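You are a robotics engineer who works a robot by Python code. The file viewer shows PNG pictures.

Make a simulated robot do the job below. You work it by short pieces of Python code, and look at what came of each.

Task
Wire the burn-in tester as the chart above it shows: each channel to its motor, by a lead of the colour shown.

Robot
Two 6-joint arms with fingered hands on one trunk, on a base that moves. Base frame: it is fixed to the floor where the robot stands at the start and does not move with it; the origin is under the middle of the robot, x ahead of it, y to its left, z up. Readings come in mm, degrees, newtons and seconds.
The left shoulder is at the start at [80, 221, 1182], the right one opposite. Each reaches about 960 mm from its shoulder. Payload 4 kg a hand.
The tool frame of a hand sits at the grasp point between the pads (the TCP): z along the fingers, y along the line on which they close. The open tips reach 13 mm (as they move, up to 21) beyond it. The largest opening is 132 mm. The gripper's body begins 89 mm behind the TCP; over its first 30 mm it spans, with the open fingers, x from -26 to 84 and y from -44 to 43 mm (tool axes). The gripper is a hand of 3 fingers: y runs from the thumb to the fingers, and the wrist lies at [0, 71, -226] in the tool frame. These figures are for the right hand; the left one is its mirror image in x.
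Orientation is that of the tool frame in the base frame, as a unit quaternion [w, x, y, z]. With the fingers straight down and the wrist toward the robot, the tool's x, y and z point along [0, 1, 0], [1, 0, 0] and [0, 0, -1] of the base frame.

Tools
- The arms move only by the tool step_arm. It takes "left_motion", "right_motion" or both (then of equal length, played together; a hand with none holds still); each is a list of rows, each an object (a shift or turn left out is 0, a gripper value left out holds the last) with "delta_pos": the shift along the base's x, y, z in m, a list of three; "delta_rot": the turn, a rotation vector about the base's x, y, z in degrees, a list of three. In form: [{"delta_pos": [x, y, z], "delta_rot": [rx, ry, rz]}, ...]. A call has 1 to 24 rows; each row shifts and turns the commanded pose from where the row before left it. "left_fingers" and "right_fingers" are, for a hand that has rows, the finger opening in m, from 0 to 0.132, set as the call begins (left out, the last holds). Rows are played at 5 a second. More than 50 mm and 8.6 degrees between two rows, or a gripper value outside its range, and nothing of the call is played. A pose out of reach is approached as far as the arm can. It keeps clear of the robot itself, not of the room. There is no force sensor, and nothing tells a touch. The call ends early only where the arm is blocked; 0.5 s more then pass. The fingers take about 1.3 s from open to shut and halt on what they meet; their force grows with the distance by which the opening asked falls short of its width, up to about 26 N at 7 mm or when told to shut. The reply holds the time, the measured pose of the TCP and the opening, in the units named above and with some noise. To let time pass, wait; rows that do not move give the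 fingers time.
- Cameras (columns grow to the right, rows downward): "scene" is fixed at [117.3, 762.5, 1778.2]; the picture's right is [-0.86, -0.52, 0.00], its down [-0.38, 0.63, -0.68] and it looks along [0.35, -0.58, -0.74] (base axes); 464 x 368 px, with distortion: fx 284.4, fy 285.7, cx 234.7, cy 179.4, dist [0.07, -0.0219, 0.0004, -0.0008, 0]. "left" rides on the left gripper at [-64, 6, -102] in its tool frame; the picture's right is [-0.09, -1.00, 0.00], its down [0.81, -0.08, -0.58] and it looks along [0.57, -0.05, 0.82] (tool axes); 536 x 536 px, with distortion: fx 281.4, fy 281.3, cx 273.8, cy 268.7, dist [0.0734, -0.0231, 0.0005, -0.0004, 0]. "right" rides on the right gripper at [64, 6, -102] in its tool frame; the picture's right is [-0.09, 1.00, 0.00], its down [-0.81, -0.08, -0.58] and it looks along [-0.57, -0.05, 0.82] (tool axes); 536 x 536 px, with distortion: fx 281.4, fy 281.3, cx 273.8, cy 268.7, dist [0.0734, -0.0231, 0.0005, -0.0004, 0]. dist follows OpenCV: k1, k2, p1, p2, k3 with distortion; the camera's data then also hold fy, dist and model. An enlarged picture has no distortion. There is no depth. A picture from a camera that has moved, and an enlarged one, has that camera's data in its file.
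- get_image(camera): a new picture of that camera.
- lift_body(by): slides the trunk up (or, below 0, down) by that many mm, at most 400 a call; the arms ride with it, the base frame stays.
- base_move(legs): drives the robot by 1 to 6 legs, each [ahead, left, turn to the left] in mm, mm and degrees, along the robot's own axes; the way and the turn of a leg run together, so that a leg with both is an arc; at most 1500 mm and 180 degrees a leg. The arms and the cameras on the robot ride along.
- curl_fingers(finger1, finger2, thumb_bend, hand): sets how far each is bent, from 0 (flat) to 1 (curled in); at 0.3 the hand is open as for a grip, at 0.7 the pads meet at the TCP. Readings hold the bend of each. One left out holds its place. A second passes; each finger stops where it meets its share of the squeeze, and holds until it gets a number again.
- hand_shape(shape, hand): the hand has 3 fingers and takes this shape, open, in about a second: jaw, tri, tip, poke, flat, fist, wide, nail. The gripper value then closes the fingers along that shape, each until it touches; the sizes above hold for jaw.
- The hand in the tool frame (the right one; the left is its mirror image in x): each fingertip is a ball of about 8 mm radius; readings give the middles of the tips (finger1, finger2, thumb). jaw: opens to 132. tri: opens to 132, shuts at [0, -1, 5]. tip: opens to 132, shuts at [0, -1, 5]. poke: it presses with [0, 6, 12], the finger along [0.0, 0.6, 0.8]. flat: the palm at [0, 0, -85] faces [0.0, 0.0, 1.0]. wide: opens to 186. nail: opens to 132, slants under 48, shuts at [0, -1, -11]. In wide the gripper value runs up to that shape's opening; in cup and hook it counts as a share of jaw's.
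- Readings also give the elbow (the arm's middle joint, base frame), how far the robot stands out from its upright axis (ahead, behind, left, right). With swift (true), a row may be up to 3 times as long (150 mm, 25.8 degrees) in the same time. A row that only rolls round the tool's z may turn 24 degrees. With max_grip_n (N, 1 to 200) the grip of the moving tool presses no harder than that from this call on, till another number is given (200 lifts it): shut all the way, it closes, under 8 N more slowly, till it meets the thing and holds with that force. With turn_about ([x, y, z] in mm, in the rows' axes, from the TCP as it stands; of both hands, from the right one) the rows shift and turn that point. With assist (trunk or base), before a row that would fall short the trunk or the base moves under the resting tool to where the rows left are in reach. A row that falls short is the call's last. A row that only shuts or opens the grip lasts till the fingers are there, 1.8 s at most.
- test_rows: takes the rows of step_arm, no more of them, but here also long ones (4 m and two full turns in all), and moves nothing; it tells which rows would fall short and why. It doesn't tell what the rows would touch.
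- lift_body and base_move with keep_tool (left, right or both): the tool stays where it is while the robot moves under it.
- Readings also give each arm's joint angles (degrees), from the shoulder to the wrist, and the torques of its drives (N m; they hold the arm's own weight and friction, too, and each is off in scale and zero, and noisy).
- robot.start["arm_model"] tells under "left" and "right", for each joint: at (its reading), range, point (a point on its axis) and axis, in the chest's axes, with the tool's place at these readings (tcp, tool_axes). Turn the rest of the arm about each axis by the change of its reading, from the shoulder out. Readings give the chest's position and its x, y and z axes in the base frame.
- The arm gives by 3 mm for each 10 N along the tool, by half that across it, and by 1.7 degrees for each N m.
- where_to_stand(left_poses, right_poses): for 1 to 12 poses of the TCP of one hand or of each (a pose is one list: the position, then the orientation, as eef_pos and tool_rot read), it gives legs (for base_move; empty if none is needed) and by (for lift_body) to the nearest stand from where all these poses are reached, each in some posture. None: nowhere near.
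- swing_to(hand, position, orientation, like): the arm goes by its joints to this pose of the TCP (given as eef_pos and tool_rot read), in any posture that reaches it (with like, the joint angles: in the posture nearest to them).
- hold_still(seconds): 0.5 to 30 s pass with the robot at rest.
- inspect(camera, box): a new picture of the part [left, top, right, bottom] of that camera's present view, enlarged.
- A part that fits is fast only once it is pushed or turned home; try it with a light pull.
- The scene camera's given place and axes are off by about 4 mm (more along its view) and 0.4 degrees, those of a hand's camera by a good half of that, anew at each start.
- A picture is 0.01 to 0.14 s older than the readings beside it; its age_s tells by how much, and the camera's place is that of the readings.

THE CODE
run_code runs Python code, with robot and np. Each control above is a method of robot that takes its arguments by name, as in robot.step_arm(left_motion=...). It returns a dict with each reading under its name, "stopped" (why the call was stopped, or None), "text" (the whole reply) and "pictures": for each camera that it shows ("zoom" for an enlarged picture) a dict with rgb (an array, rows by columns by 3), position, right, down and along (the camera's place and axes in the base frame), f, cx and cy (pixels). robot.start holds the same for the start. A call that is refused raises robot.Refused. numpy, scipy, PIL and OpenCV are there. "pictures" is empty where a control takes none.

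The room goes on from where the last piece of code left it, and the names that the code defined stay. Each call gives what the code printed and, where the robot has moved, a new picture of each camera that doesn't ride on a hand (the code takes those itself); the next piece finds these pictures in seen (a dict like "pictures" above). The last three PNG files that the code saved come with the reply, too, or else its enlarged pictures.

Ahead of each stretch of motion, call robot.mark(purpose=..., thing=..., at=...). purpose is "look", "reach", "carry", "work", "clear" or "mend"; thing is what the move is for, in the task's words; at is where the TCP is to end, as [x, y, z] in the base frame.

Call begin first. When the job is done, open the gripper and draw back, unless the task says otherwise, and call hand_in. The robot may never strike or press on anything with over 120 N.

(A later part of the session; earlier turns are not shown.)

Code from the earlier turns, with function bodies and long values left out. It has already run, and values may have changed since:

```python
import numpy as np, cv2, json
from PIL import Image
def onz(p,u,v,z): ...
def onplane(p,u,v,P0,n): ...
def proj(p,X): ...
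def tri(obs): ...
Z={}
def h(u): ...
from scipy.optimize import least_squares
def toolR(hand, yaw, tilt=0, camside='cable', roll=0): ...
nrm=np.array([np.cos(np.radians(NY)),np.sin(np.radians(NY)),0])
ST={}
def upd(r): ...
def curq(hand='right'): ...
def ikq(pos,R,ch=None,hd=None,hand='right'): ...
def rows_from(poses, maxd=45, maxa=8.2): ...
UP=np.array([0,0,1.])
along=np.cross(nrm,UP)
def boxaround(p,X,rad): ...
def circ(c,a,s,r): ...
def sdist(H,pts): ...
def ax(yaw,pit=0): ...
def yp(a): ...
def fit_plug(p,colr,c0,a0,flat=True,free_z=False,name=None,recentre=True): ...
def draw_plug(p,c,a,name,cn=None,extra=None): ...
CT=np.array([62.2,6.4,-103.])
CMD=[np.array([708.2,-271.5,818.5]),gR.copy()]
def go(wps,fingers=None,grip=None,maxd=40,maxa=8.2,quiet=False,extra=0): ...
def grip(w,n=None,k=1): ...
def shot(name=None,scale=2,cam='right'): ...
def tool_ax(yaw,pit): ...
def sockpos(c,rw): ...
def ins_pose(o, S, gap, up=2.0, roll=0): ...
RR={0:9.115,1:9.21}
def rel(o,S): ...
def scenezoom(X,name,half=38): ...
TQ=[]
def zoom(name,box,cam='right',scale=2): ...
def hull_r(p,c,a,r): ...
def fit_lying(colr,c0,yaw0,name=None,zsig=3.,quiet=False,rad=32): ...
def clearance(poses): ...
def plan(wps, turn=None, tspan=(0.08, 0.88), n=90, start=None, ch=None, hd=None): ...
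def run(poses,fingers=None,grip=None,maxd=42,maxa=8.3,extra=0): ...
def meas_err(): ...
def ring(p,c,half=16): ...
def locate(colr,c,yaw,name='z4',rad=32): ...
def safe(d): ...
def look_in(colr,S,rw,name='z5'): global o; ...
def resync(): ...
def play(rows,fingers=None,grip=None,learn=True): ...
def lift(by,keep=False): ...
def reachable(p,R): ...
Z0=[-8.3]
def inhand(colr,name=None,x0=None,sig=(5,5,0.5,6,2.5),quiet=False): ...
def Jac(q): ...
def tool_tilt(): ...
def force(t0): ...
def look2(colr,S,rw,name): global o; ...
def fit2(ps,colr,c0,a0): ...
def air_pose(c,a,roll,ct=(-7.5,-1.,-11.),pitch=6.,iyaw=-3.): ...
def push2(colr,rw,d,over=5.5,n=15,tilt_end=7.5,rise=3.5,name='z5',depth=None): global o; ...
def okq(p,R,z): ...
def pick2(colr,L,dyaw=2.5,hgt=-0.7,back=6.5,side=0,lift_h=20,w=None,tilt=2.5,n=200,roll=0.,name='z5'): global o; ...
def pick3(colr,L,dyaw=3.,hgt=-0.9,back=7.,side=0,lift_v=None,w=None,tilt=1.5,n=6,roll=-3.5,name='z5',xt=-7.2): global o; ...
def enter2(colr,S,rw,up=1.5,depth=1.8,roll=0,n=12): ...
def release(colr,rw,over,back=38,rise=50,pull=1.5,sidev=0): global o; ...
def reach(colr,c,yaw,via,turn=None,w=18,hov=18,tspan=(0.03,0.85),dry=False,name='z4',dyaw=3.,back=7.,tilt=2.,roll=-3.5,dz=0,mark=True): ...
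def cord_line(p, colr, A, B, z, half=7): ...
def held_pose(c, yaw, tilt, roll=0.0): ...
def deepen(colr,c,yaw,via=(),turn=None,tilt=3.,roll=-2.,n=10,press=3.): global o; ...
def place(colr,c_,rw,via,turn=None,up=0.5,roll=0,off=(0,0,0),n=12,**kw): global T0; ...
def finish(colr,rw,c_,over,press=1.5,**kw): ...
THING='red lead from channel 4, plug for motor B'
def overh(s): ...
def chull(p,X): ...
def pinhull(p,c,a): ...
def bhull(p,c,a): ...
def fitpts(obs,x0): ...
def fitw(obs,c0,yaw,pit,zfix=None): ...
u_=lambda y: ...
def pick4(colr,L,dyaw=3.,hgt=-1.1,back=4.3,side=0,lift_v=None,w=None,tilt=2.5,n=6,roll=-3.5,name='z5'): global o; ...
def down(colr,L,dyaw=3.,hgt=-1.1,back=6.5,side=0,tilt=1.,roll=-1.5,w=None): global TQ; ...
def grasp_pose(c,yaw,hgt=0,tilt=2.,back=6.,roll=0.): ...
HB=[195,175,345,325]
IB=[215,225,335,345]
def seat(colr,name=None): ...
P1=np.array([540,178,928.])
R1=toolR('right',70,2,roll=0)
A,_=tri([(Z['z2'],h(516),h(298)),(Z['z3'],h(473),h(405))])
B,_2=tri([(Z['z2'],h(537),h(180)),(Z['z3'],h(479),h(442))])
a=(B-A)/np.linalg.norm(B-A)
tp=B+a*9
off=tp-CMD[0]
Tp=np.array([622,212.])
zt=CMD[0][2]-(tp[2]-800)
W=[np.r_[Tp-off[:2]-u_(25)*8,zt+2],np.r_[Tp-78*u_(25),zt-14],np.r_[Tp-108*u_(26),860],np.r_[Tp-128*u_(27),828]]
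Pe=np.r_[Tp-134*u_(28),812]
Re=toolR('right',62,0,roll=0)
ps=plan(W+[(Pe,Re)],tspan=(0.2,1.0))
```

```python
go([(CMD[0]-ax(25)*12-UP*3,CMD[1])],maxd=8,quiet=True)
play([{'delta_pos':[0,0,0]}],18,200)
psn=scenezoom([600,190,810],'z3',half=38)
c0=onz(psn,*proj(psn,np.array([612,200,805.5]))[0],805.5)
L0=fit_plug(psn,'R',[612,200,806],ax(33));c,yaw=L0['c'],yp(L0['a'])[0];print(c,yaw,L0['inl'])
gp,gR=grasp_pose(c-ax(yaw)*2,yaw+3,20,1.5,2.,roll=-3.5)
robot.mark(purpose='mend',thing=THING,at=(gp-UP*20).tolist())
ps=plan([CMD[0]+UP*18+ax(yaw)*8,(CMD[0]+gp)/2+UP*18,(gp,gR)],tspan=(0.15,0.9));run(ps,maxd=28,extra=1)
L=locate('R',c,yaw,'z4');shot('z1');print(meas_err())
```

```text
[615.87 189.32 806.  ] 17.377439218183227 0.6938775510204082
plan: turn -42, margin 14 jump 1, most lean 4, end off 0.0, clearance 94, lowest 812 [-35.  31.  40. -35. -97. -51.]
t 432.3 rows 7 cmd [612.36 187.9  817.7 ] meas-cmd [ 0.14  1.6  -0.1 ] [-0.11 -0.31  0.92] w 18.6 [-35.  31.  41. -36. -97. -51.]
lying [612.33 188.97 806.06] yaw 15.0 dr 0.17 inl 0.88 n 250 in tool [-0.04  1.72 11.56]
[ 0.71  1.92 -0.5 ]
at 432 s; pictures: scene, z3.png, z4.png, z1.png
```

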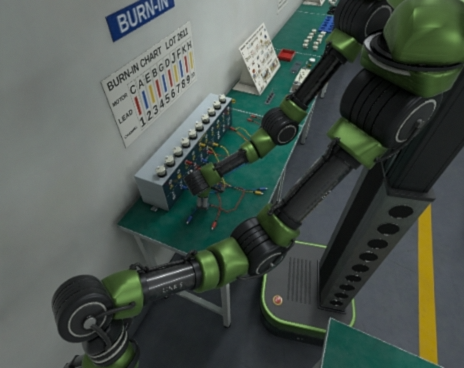

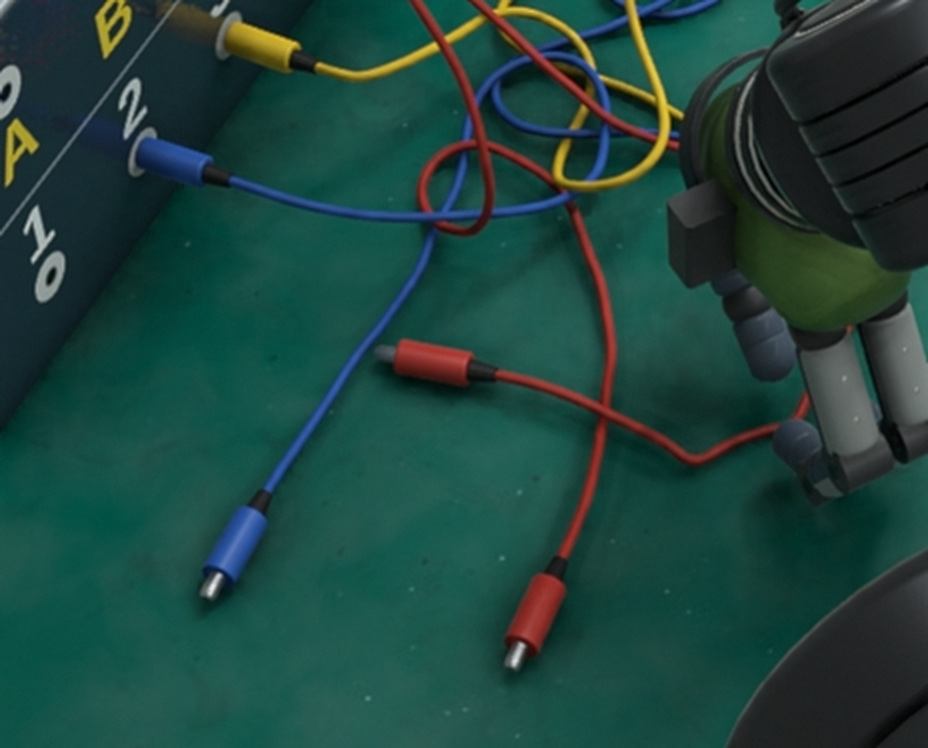

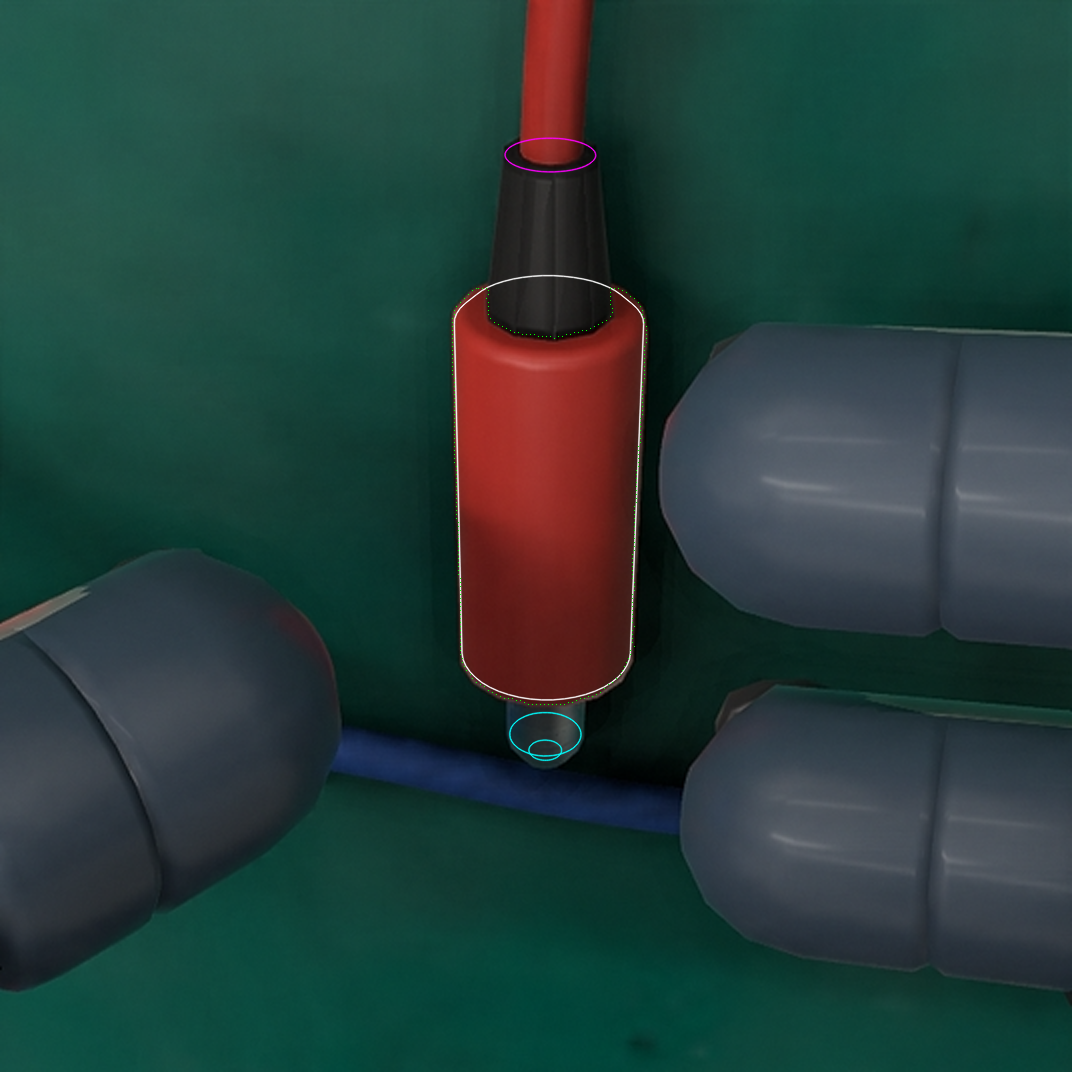

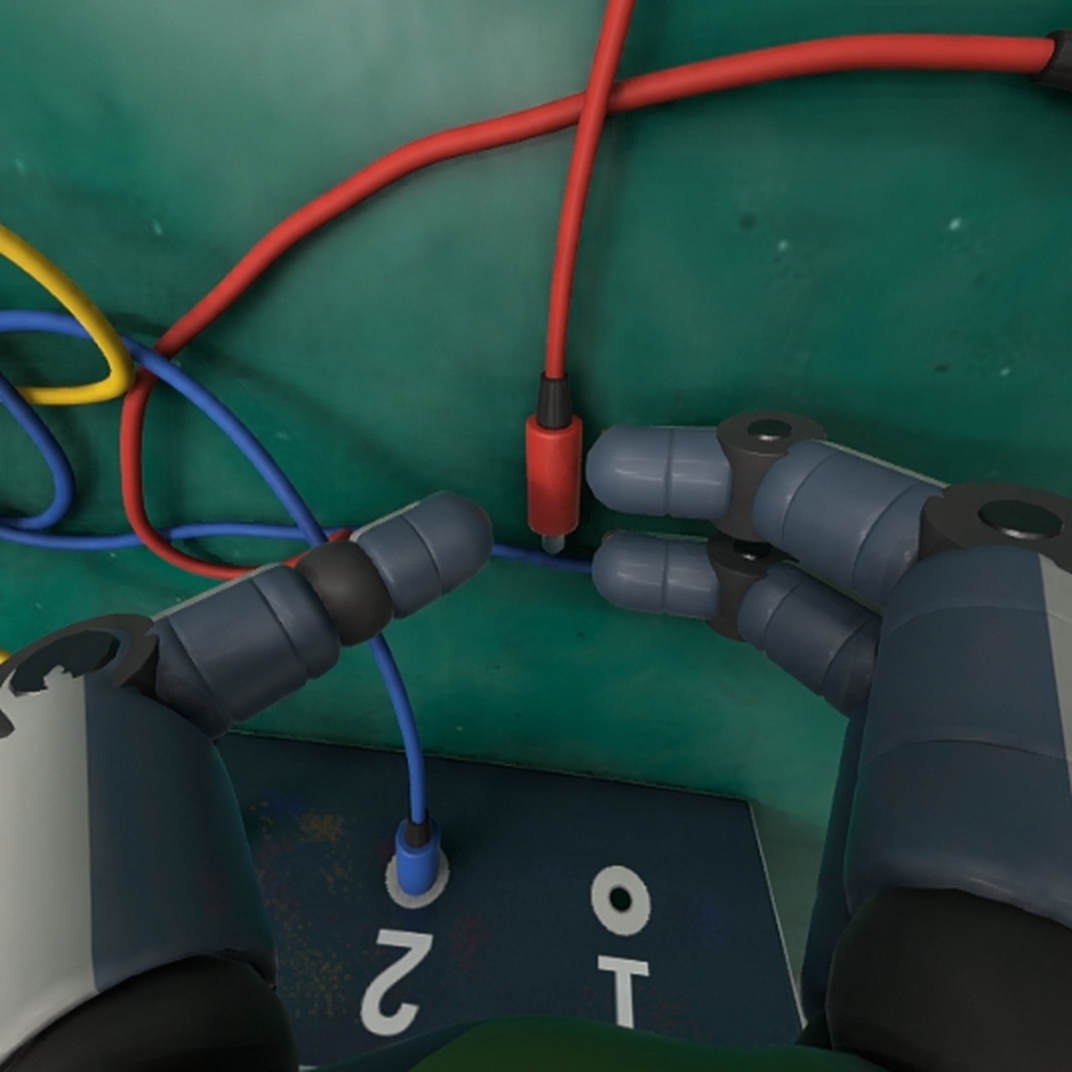

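```python
lift(-12)
def down(colr,L,dyaw=3.,hgt=-1.1,back=4.3,side=0,tilt=1.5,roll=-3.5,w=None):
    global TQ
    yaw=L['yaw']+dyaw;c=L['c'].copy();c[2]=805.5
    gp,gR=grasp_pose(c+side*np.cross(UP,ax(yaw)),yaw,hgt,back=back,tilt=tilt,roll=roll)
    assert reachable(gp,gR),'out of reach';assert clearance([(gp,gR)])[0]>2,'panel'
    wps=[(gp+UP*4.5,gR)]
    if np.linalg.norm((gp-CMD[0])[:2])>4 and CMD[0][2]-gp[2]>16: wps=[(gp+UP*14,gR)]+wps
    go(wps,maxd=8,quiet=True,fingers=w,grip=200 if w else None);TQ=list(ST['right_joint torques'])
    e=meas_err();L2=fit_lying(colr,c-UP*e[2],L['yaw'],None,zsig=0.25,quiet=True);ds=np.zeros(3)
    if L2 is not None and L2['inl']>0.6: ds=(L2['c']-c);ds[2]=0;ds=np.clip(ds,-2.5,2.5)
    print('shift',ds.round(1),'err',e)
    go([(gp+ds,gR)],maxd=6,quiet=True);e=meas_err();zz=CMD[0][2]+e[2];print('down: z %.1f'%zz,e);force(TQ)
    return zz
zz=down('R',L,back=4.0);assert zz<800
grip(0,200);seat('R','z2')
go([(CMD[0]+UP*12,CMD[1])],maxd=5,quiet=True);seat('R','z3');print(ST['right_fingertips'])
```

```text
lift: chest [  1.   -0.8 -11.6] tcp [  0.1  -2.  -13. ]
err [ 0.56  0.72 -0.95]
shift [0.6 0.  0. ] err [ 0.96  1.15 -1.45]
down: z 797.5 [-0.03  1.75  1.38]
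force fwd 0.2 along 3.3 up -3.5, moment about left -0.31
t 435.3 w 6.7 [[12.0, 10.8, -11.4], [-11.9, 9.7, -10.0], [0.1, -13.7, -11.9]] meas-cmd [0.36 2.08 0.9 ]
seat: thumb 450.2 finger 598.9 gap 148.7 | front 900.2 junction 508.1 length 392.1 w 6.7
seat: thumb 502.0 finger 600.5 gap 98.5 | front 912.1 junction 508.8 length 403.3 w 6.1
[[11.4, 9.0, -11.5], [-11.0, 10.1, -11.2], [0.1, -11.2, -13.6]]
at 437 s; pictures: scene, z2.png, z3.png
```

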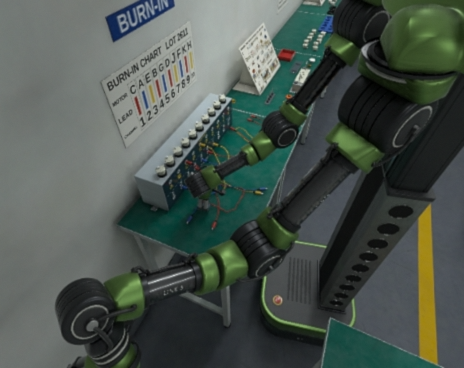

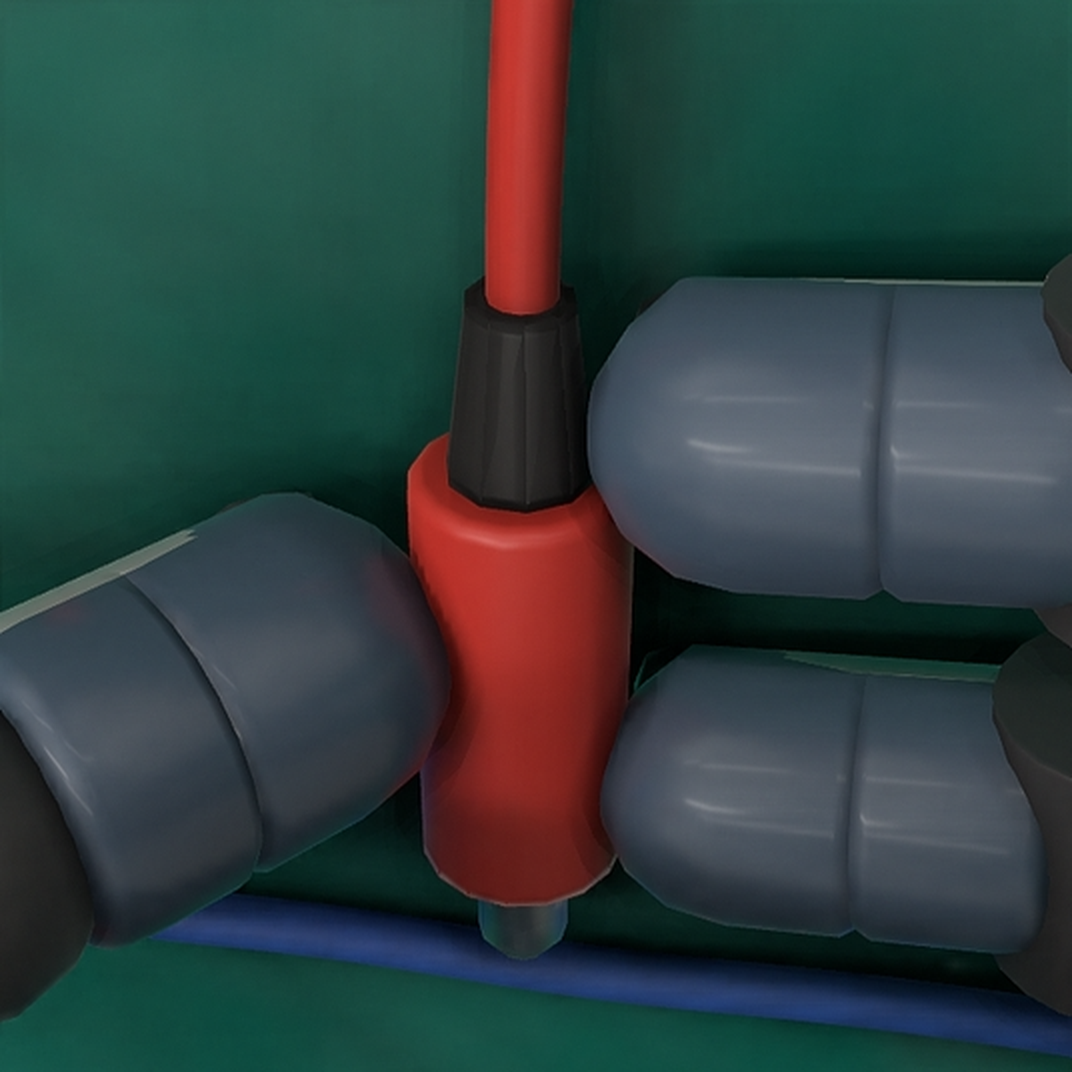

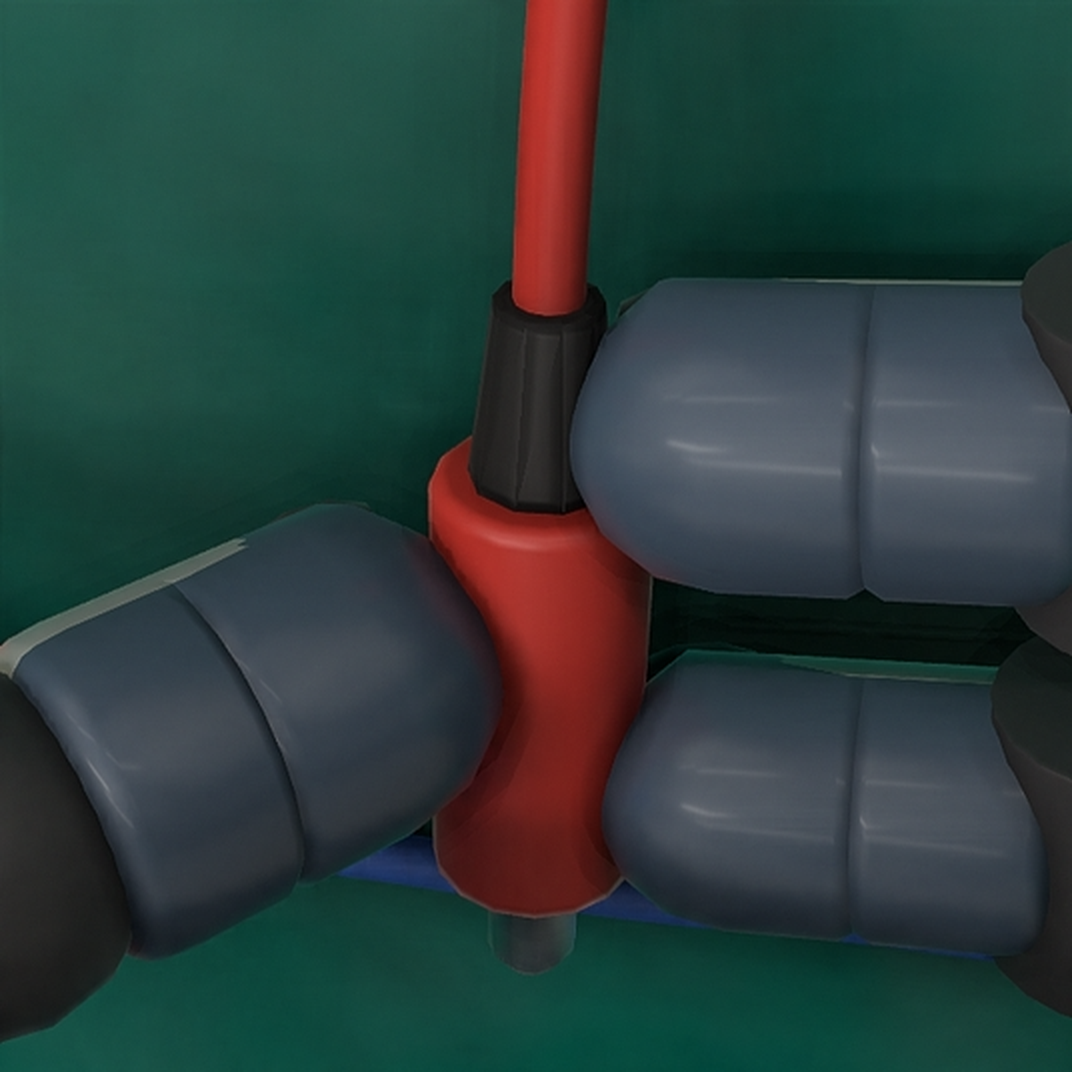

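```python
upd(robot.hold_still(seconds=1.0));seat('R','z2');print(ST['right_fingertips'])
upd(robot.hold_still(seconds=1.0));seat('R','z3');print(ST['right_fingertips'])
```

```text
seat: thumb 501.9 finger 600.5 gap 98.6 | front 912.2 junction 509.0 length 403.1 w 6.1
[[11.4, 9.0, -11.5], [-11.0, 10.1, -11.2], [0.1, -11.2, -13.6]]
seat: thumb 501.8 finger 600.5 gap 98.7 | front 912.2 junction 509.1 length 403.1 w 6.1
[[11.4, 9.0, -11.5], [-11.0, 10.1, -11.2], [0.1, -11.2, -13.6]]
at 439 s; pictures: scene, z2.png, z3.png
```

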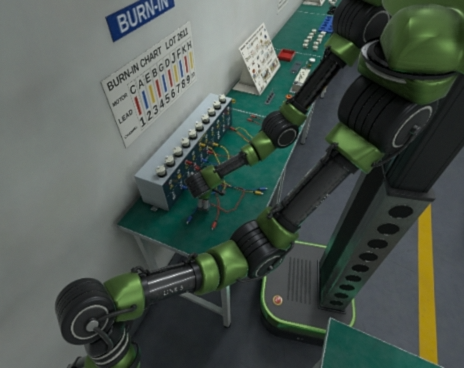

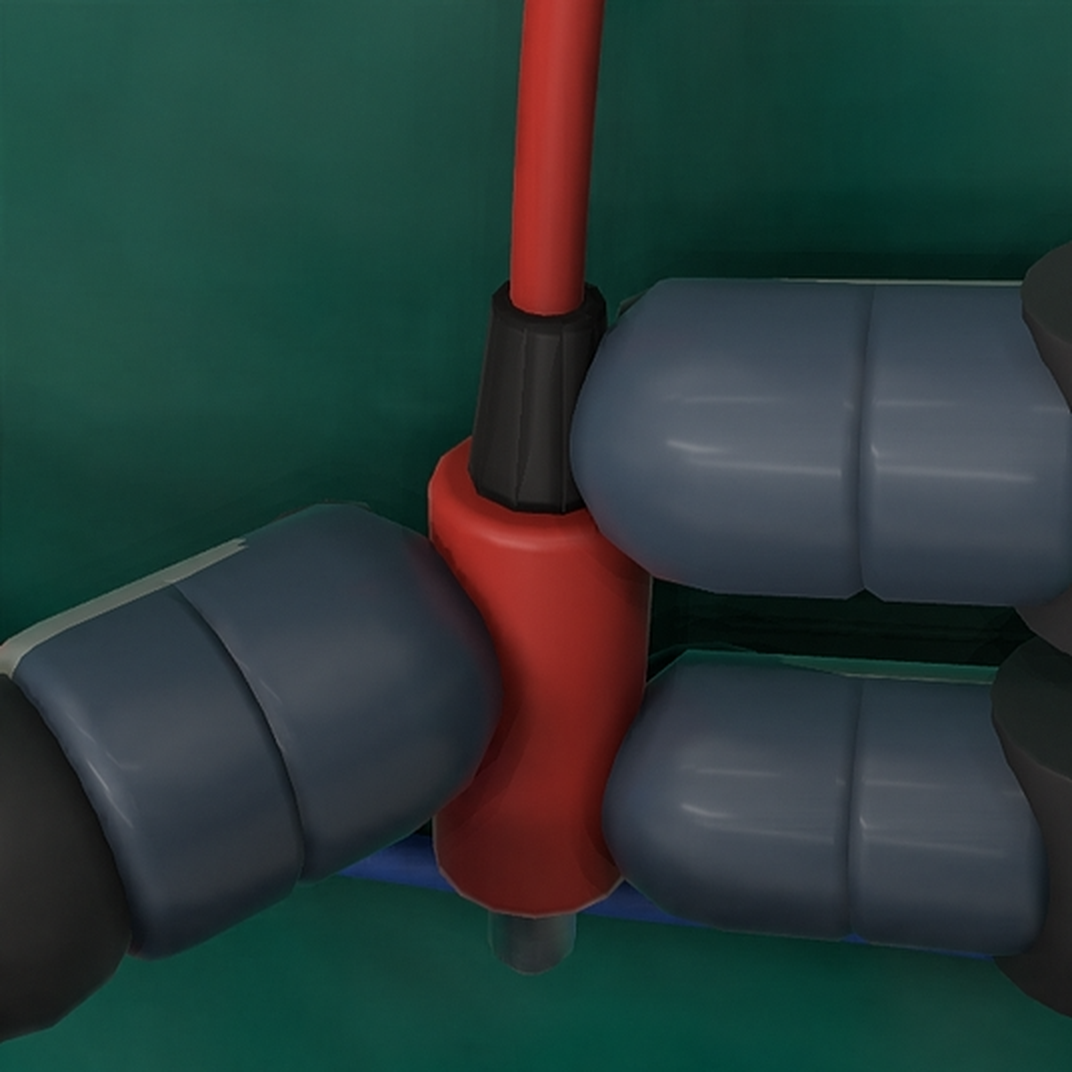

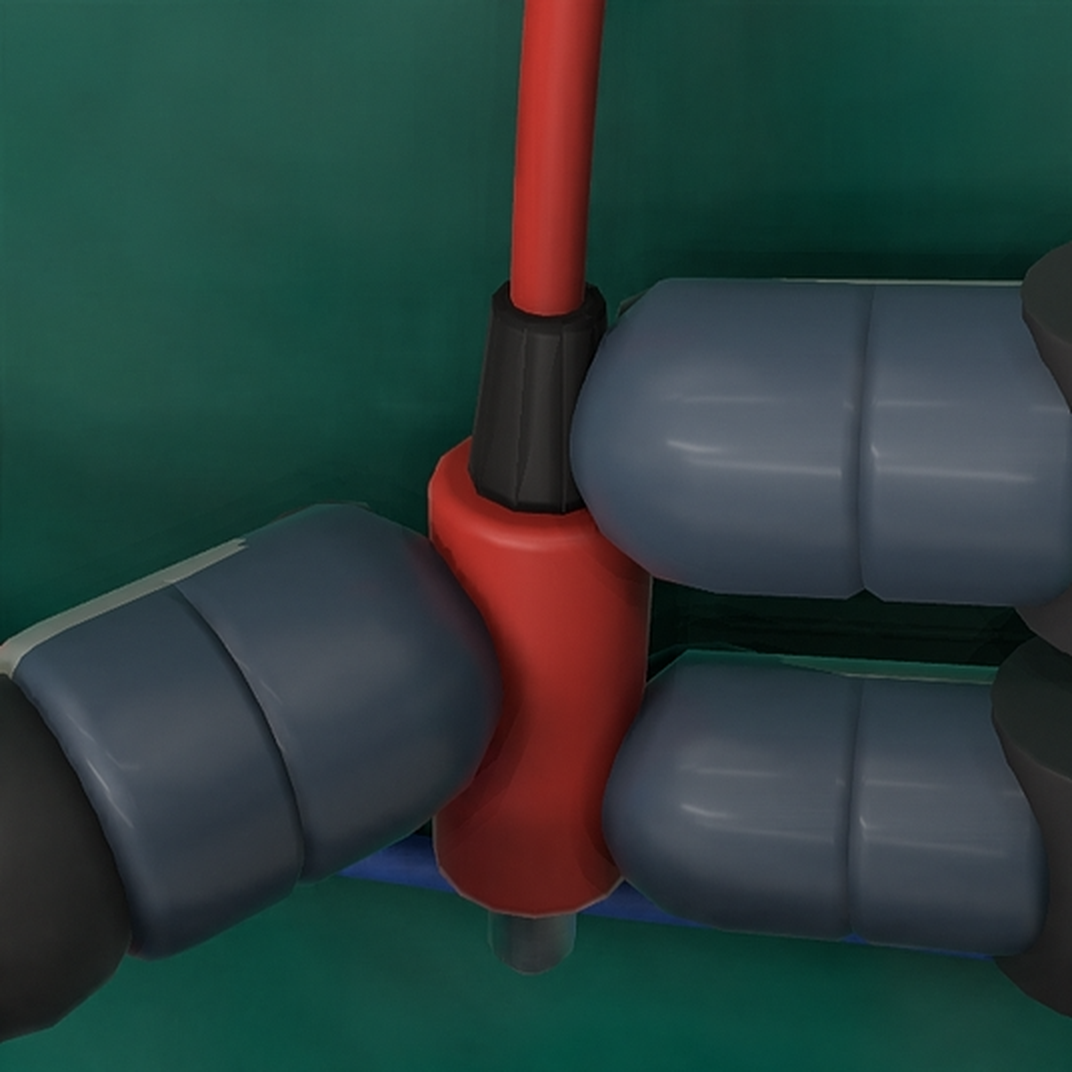

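```python
Z0[0]=-8.0
o=inhand('R','z5',x0=[-4,-1,-8,-6,0])
S=sockpos(2,1)-2.6*nrm+0.3*along+1.8*UP
pp,pR=ins_pose(o,S,7,up=1.5,roll=7);print(ikq(pp,pR).round(0),ikq(pp+nrm*14,pR).round(0))
ps=plan([[615,195,875],[650,186,920],pp-20*nrm+UP*1.0,(pp-9*nrm,pR)],tspan=(0.1,0.75))
robot.mark(purpose='carry',thing=THING,at=pp.tolist())
rows=rows_from([tuple(CMD)]+ps,26,8.3)+[{'delta_pos':(nrm*d/1000).tolist()} for d in (5.5,3.5,0)]
play(rows);T0=list(ST['right_joint torques']);print(CMD[0],meas_err(),curq().round(0))
s=seat('R');S,d=look_in('R',S,1,'z2');zoom('z3',IB);scenezoom(S-nrm*25,'z4',half=38)
```

```text
in hand [-4.31 -1.47 -8.2  -6.29 -0.84] tip [-26.17  -3.88  -8.52] inl 0.79 n 109
[ -23.   33.   60.  -31. -107.  -65.] [ -22.   35.   56.  -31. -106.  -65.]
plan: turn -4, margin 5 jump 1, most lean 9, end off 0.0, clearance 15, lowest 810 [ -24.   31.   63.  -31. -109.  -65.]
[705.55 183.18 929.55] [ 0.08  2.33 -0.72] [ -24.   32.   61.  -31. -107.  -66.]
seat: thumb 510.6 finger 603.8 gap 93.2 | front 916.2 junction 508.0 length 408.2 w 6.2
in hand [-4.56 -1.31 -8.19 -6.4  -2.3 ] tip [-26.41  -3.76  -9.07] inl 0.72 n 106
socket moved fwd 0.01 along 1.46 up 0.39  r 9.209 n 543  on plane: along 1.46 up 0.40
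tip rel socket: fwd -6.80 along -1.54 up 0.17 axis yaw/pitch 7.3 2.9
at 441 s; pictures: scene, z2.png, z3.png, z4.png
```

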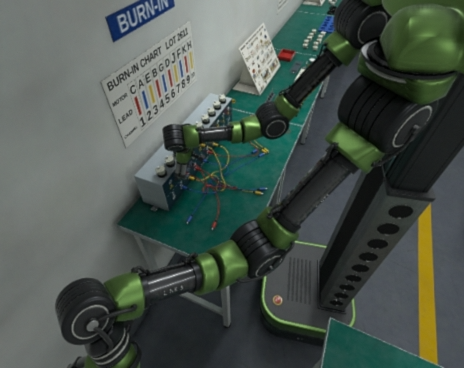

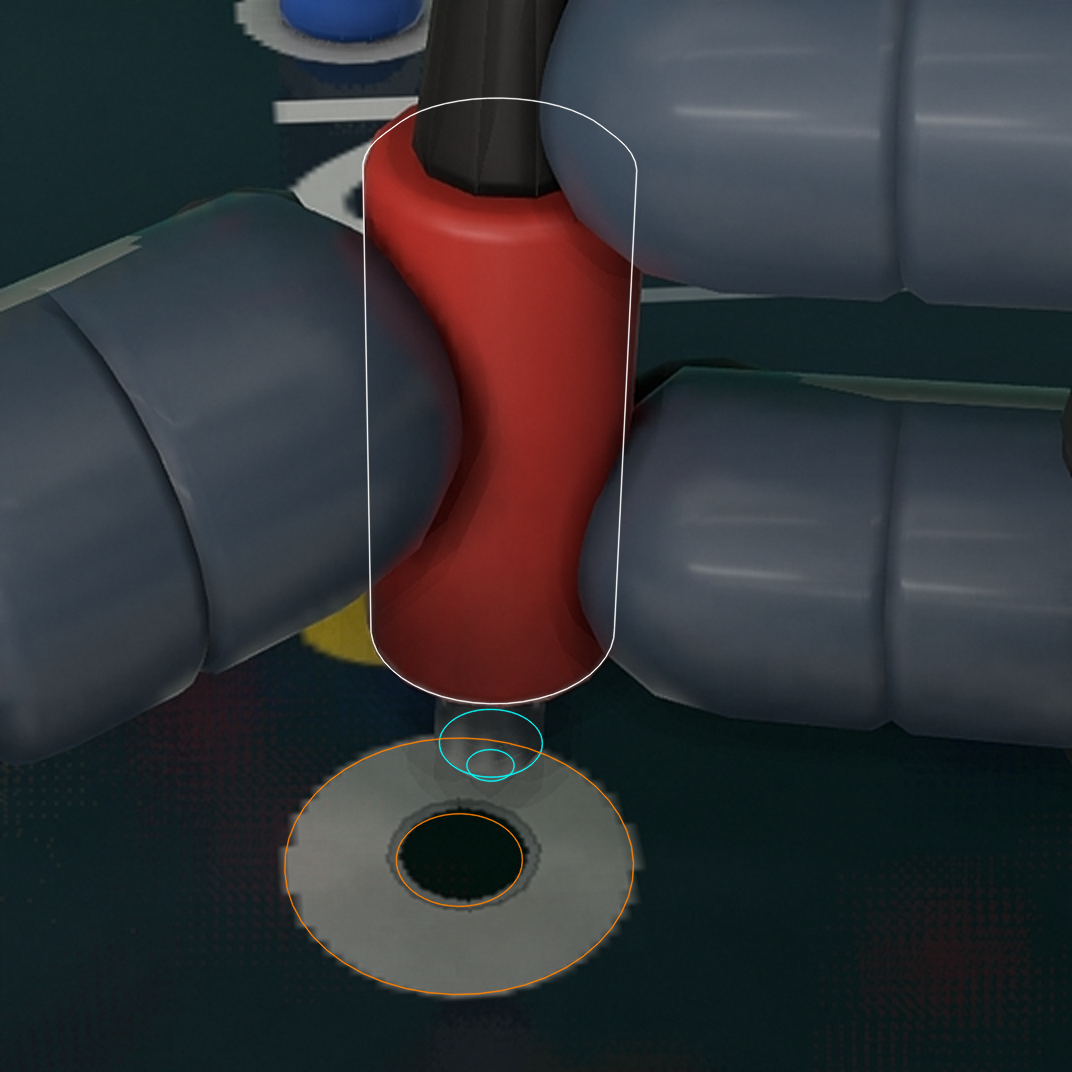

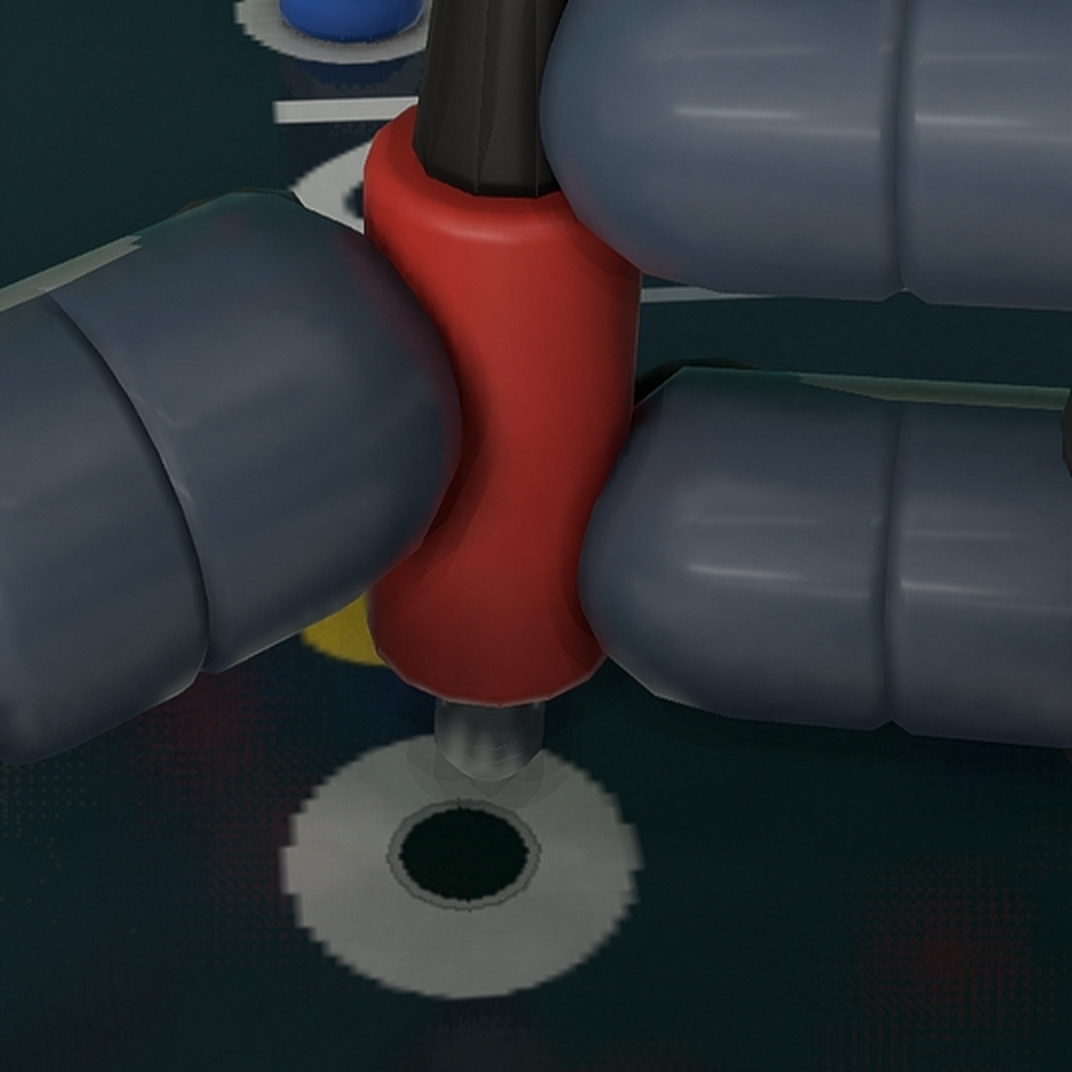

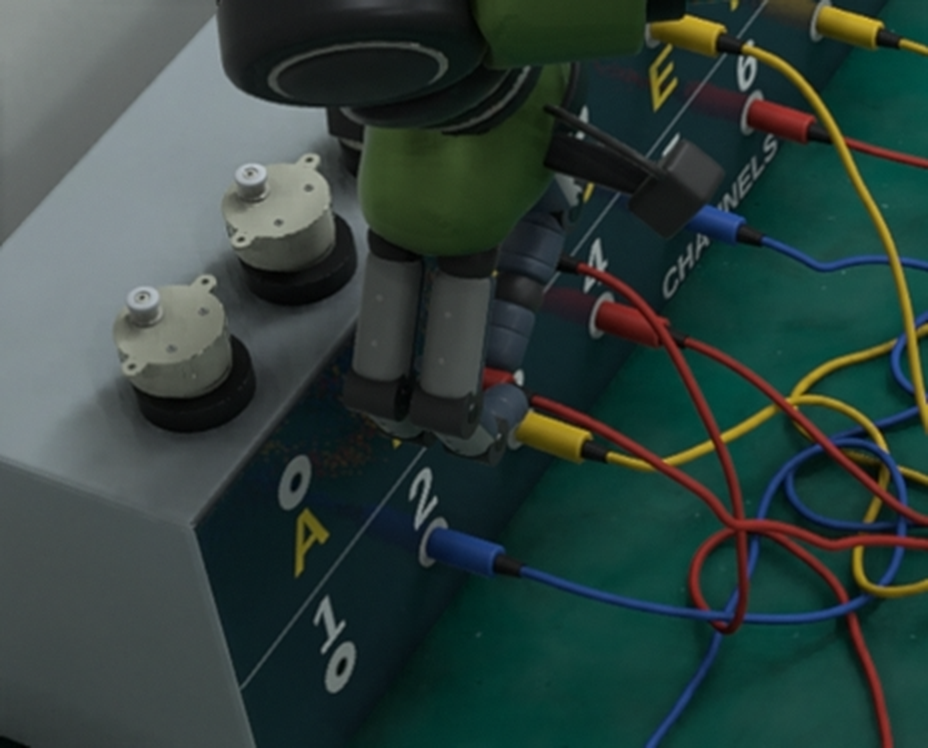

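```python
psn=Z['z4'];im=cv2.resize(psn['rgb'][170:230,230:310],None,fx=12,fy=12,interpolation=cv2.INTER_CUBIC)
def pr(X): return proj(psn,X)[0]*2+.5
refs=[('A ring',S-62*along,(294,482)),('1 ring',S-62*along-95*UP,(340,667)),('2 boot',S-95*UP-36*nrm,(521,571)),('3 boot',S+62*along-95*UP-37*nrm,(607,457)),('C boot',S+62*along-36*nrm,(577,266))]
R_=[]
for nm,X,uv in refs: R_.append(np.array(uv)-pr(X));print(nm,pr(X).round(1),R_[-1].round(1))
off_=np.mean(R_,0);cam=CMD[0]+CMD[1]@CT;be=o['c']-o['a']*23;rd=(be-cam)/np.linalg.norm(be-cam)
for t in (-4,-2,0,2,4):
    uv=pr(be+rd*t)+off_;print(t,uv.round(1));cv2.circle(im,(int((uv[0]/2-230+.25)*12),int((uv[1]/2-170+.25)*12)),3,(0,255,0) if t else (255,255,255),-1)
Image.fromarray(np.clip(im.astype(float)*1.6,0,255).astype(np.uint8)).save('z5.png')
ph=Z['z3']
obs=[(ph,'b',[(364,175),(364,225),(378,135),(400,115),(367,605),(369,635),(400,675),(450,698),(490,704),(540,697),(590,676),(640,280),(637,350),(634,400)]),
     (ph,'p',[(435,712),(436,748),(545,712),(543,748),(490,781)])]
ol=fitpts(obs,o['x'])
# ring and hole from the outline
rp=np.array([(282,870),(641,855),(462,998),(300,935),(615,930),(540,983),(380,984),(320,778),(600,782),(400,740)]);hp=np.array([(388,855),(540,853),(465,800),(465,910),(410,817),(520,817),(410,893),(520,893)])
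for nm,pts in (('ring',rp),('rim',hp)):
    X=np.array([onplane(ph,h(u),h(v),S,nrm) for u,v in pts]);q=np.c_[(X-S)@along,(X-S)[:,2]];sol=np.linalg.lstsq(np.c_[2*q,np.ones(len(q))],(q**2).sum(1),rcond=None)[0]
    print(nm,sol[:2].round(2),np.sqrt(sol[2]+sol[:2]@sol[:2]).round(2),np.linalg.norm(q-sol[:2],axis=1).round(2))
rel(ol,S)
```

```text
A ring [302.4 476.2] [-8.4  5.8]
1 ring [348.8 661.8] [-8.8  5.2]
2 boot [529.9 567.7] [-8.9  3.3]
3 boot [617.2 449.5] [-10.2   7.5]
C boot [586.4 261.1] [-9.4  4.9]
-4 [529.8 401.1]
-2 [527.8 404.5]
0 [525.9 407.9]
2 [524.  411.3]
4 [522.  414.7]
fit [ -2.81  -0.93 -10.38  -7.05  -1.15] res [ 0.1   0.11 -0.12 -0.04  0.06  0.03 -0.07 -0.05 -0.03 -0.11 -0.02  0.01  0.08  0.09  0.1   0.09  0.08  0.09  0.07] sd [0.22 0.04 0.31 0.12 0.51]
ring [-0.02 -0.12] 9.46 [9.25 9.55 9.47 9.66 9.4  9.42 9.42 9.55 9.44 9.41]
rim [-0.33 -0.35] 3.96 [4.01 3.96 3.94 3.94 3.95 3.99 3.95 3.98]
tip rel socket: fwd -8.59 along -1.26 up 1.88 axis yaw/pitch 6.8 1.7
at 441 s; pictures: z5.png
```

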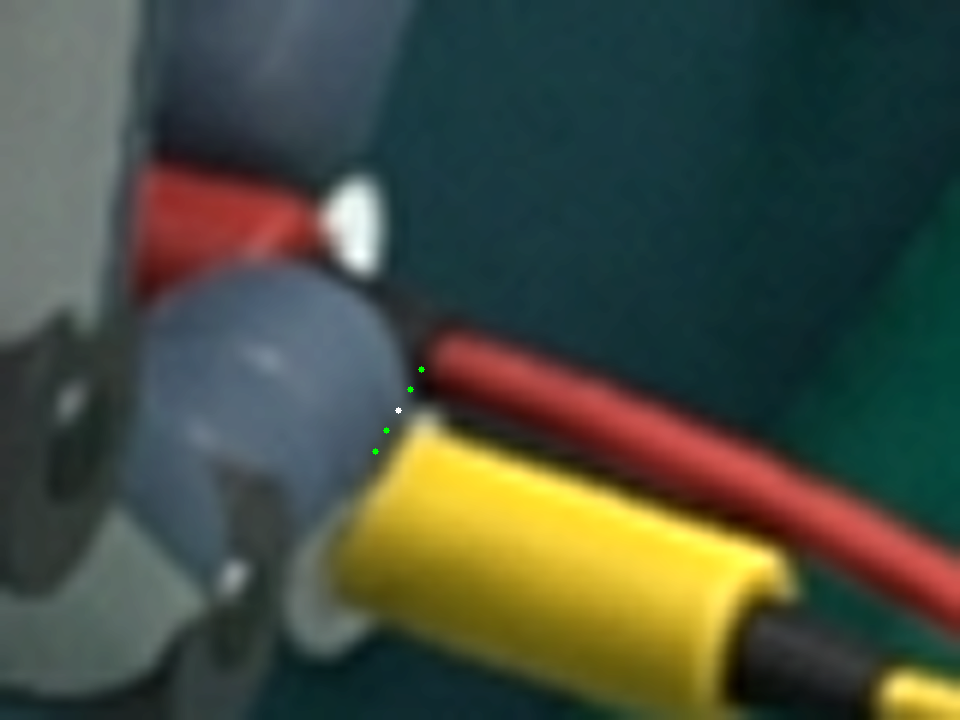

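```python
pb=zoom('z2',[235,195,305,265])
```

```text
at 441 s; pictures: z2.png
```

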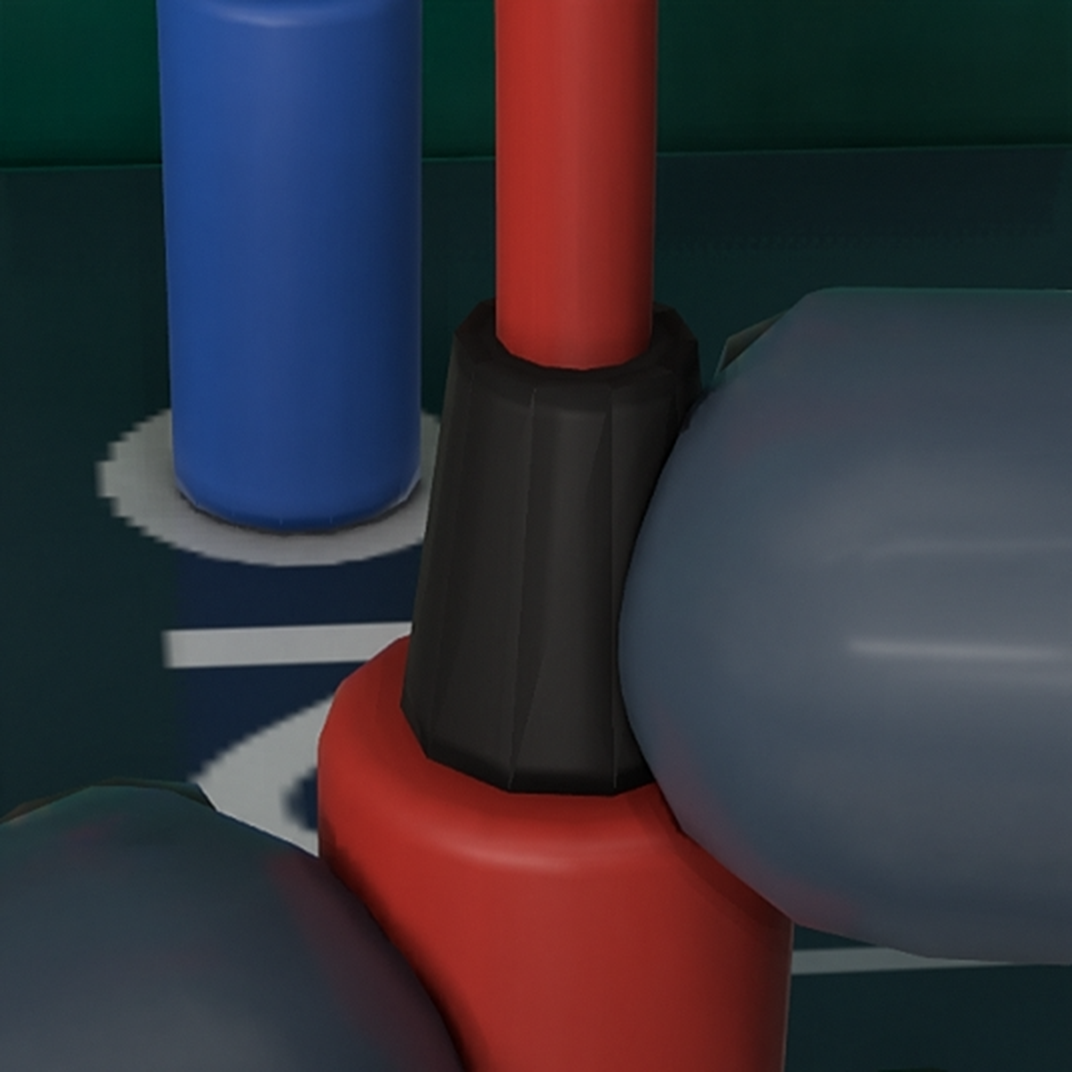

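```python
obs2=obs+[(pb,'b',[(319,770),(319,840),(335,688),(398,640),(791,930),(785,1060)])]
Srim=S-0.33*along-0.35*UP;rS=(Srim-cam)/np.linalg.norm(Srim-cam);dS=np.linalg.norm(Srim-cam)
uvs=np.array([230+438/12-.25,170+355/12-.25])*2
def joint(wscene=1.,wsize=1.):
    P,R=CMD
    def f(x):
        c,a=P+R@x[:3],R@tool_ax(x[3],x[4]);out=[];k=1+x[6]/100
        for p,kind,pts in obs2:
            pts=np.array([[h(u),h(v)] for u,v in pts]);sc=np.linalg.norm(c-p['position'])/p['f']
            H=hull_r(p,c,a,5.95*k) if kind=='b' else chull(p,np.vstack([circ(c,a,13,2.72),circ(c,a,20.4,2.72),circ(c,a,22,1.2)]))
            out.append(sdist(H,pts)*sc/0.08)
        be=c-a*22.7;out.append((proj(pb,be)[0]-[h(574),h(336)])*110/pb['f']/0.1)
        sh=rS*x[5];offs=np.mean([np.array(uv)-pr(X+sh) for nm,X,uv in refs],0)
        out.append(wscene*(pr(be)+offs-uvs)*0.345/0.45)
        out.append([(9.46*(1+x[5]/dS)-9.55)/0.07,x[6]/0.8*wsize]);return np.concatenate(out)
    s=least_squares(lambda y:f(y-100),np.r_[ol['x'],0,0]+100.,diff_step=1e-4);x=s.x-100
    at=tool_ax(x[3],x[4]);d=P+R@(x[:3]+22*at)-(Srim+rS*x[5])
    print(x.round(2),'scene res',f(x)[-4:-2].round(1),'tip fwd %.2f along %.2f up %.2f'%(d@nrm,d@along,d[2]),'pitch %.1f'%yp(R@at)[1]);return x
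xj=joint();joint(0,1);joint(1,0.01);
```

```text
[ -2.63  -0.92 -10.68  -7.02  -0.41   2.12   0.17] scene res [0.2 1.7] tip fwd -10.30 along -0.77 up 3.70 pitch 1.0
[-3.23 -0.99 -9.78 -7.01 -1.5   1.28  1.15] scene res [-0.  0.] tip fwd -9.09 along -0.90 up 2.65 pitch 2.1
[ -2.69  -0.93 -10.59  -7.02  -0.49   2.2    0.31] scene res [0.2 1.8] tip fwd -10.30 along -0.77 up 3.71 pitch 1.1
at 441 s; pictures: none, as the robot has not moved
```

```python
Z0[0]=-10.4;RR[1]=9.33
HO=np.array([-0.33,-0.35])
def sock(S,rw):
    b=shot();p=zoom(None,boxaround(b,S,22));r_=ring(p,S)
    if r_ is None: print('socket not seen');return None
    Xs=p['position']+(r_[0]-p['position'])*RR[rw]/r_[1];ho=HO[0]*along+HO[1]*UP
    return Xs+ho,r_[0]+ho,r_[2]
def look3(colr,S,rw,name='z3',wsize=0.5):
    global o
    o2=inhand(colr,None,x0=o['x'],quiet=True)
    if o2 is None or o2['inl']<0.45:
        zoom(name,HB);shot('r2');raise RuntimeError('plug not as expected in hand')
    o=o2;m=sock(S,rw);S2=S if m is None else wsize*m[0]+(1-wsize)*m[1]
    if m is not None: print('hand',o['x'].round(2),'| socket by size fwd %.2f n %d'%((m[0]-S)@nrm,m[2]),end=' | ')
    d=rel(o,S2);p=zoom(None,IB);draw_plug(p,o['c'],o['a'],name,extra=[circ(S2,nrm,0,3.96)]);return S2,d
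o=inhand('R',None,x0=xj[:5]);S=Srim+rS*1.75
S,d=look3('R',S,1,None if False else 'z2')
robot.mark(purpose='work',thing=THING,at=ins_pose(o,S,-9,roll=7)[0].tolist())
go([ins_pose(o,S+UP*0.4,4.0,up=1.5,roll=7)],maxd=3,extra=1,quiet=True)
S,d=look3('R',S,1,'z3');seat('R');force(T0);print(meas_err())
```

```text
in hand [ -2.74  -0.99 -10.53  -6.85   0.24] tip [-24.58  -3.61 -10.44] inl 0.86 n 127
hand [ -2.73  -0.98 -10.56  -6.85   0.32] | socket by size fwd 0.12 n 552 | tip rel socket: fwd -9.98 along -0.84 up 3.10 axis yaw/pitch 7.2 0.3
hand [ -2.72  -0.96 -10.53  -6.79   0.24] | socket by size fwd 0.01 n 525 | tip rel socket: fwd -4.01 along 0.89 up 0.43 axis yaw/pitch 7.7 1.6
seat: thumb 511.1 finger 603.8 gap 92.7 | front 916.4 junction 508.0 length 408.5 w 6.2
force fwd 3.3 along -1.9 up -1.4, moment about left 0.81
[ 0.96  2.1  -1.38]
at 442 s; pictures: scene, z2.png, z3.png
```

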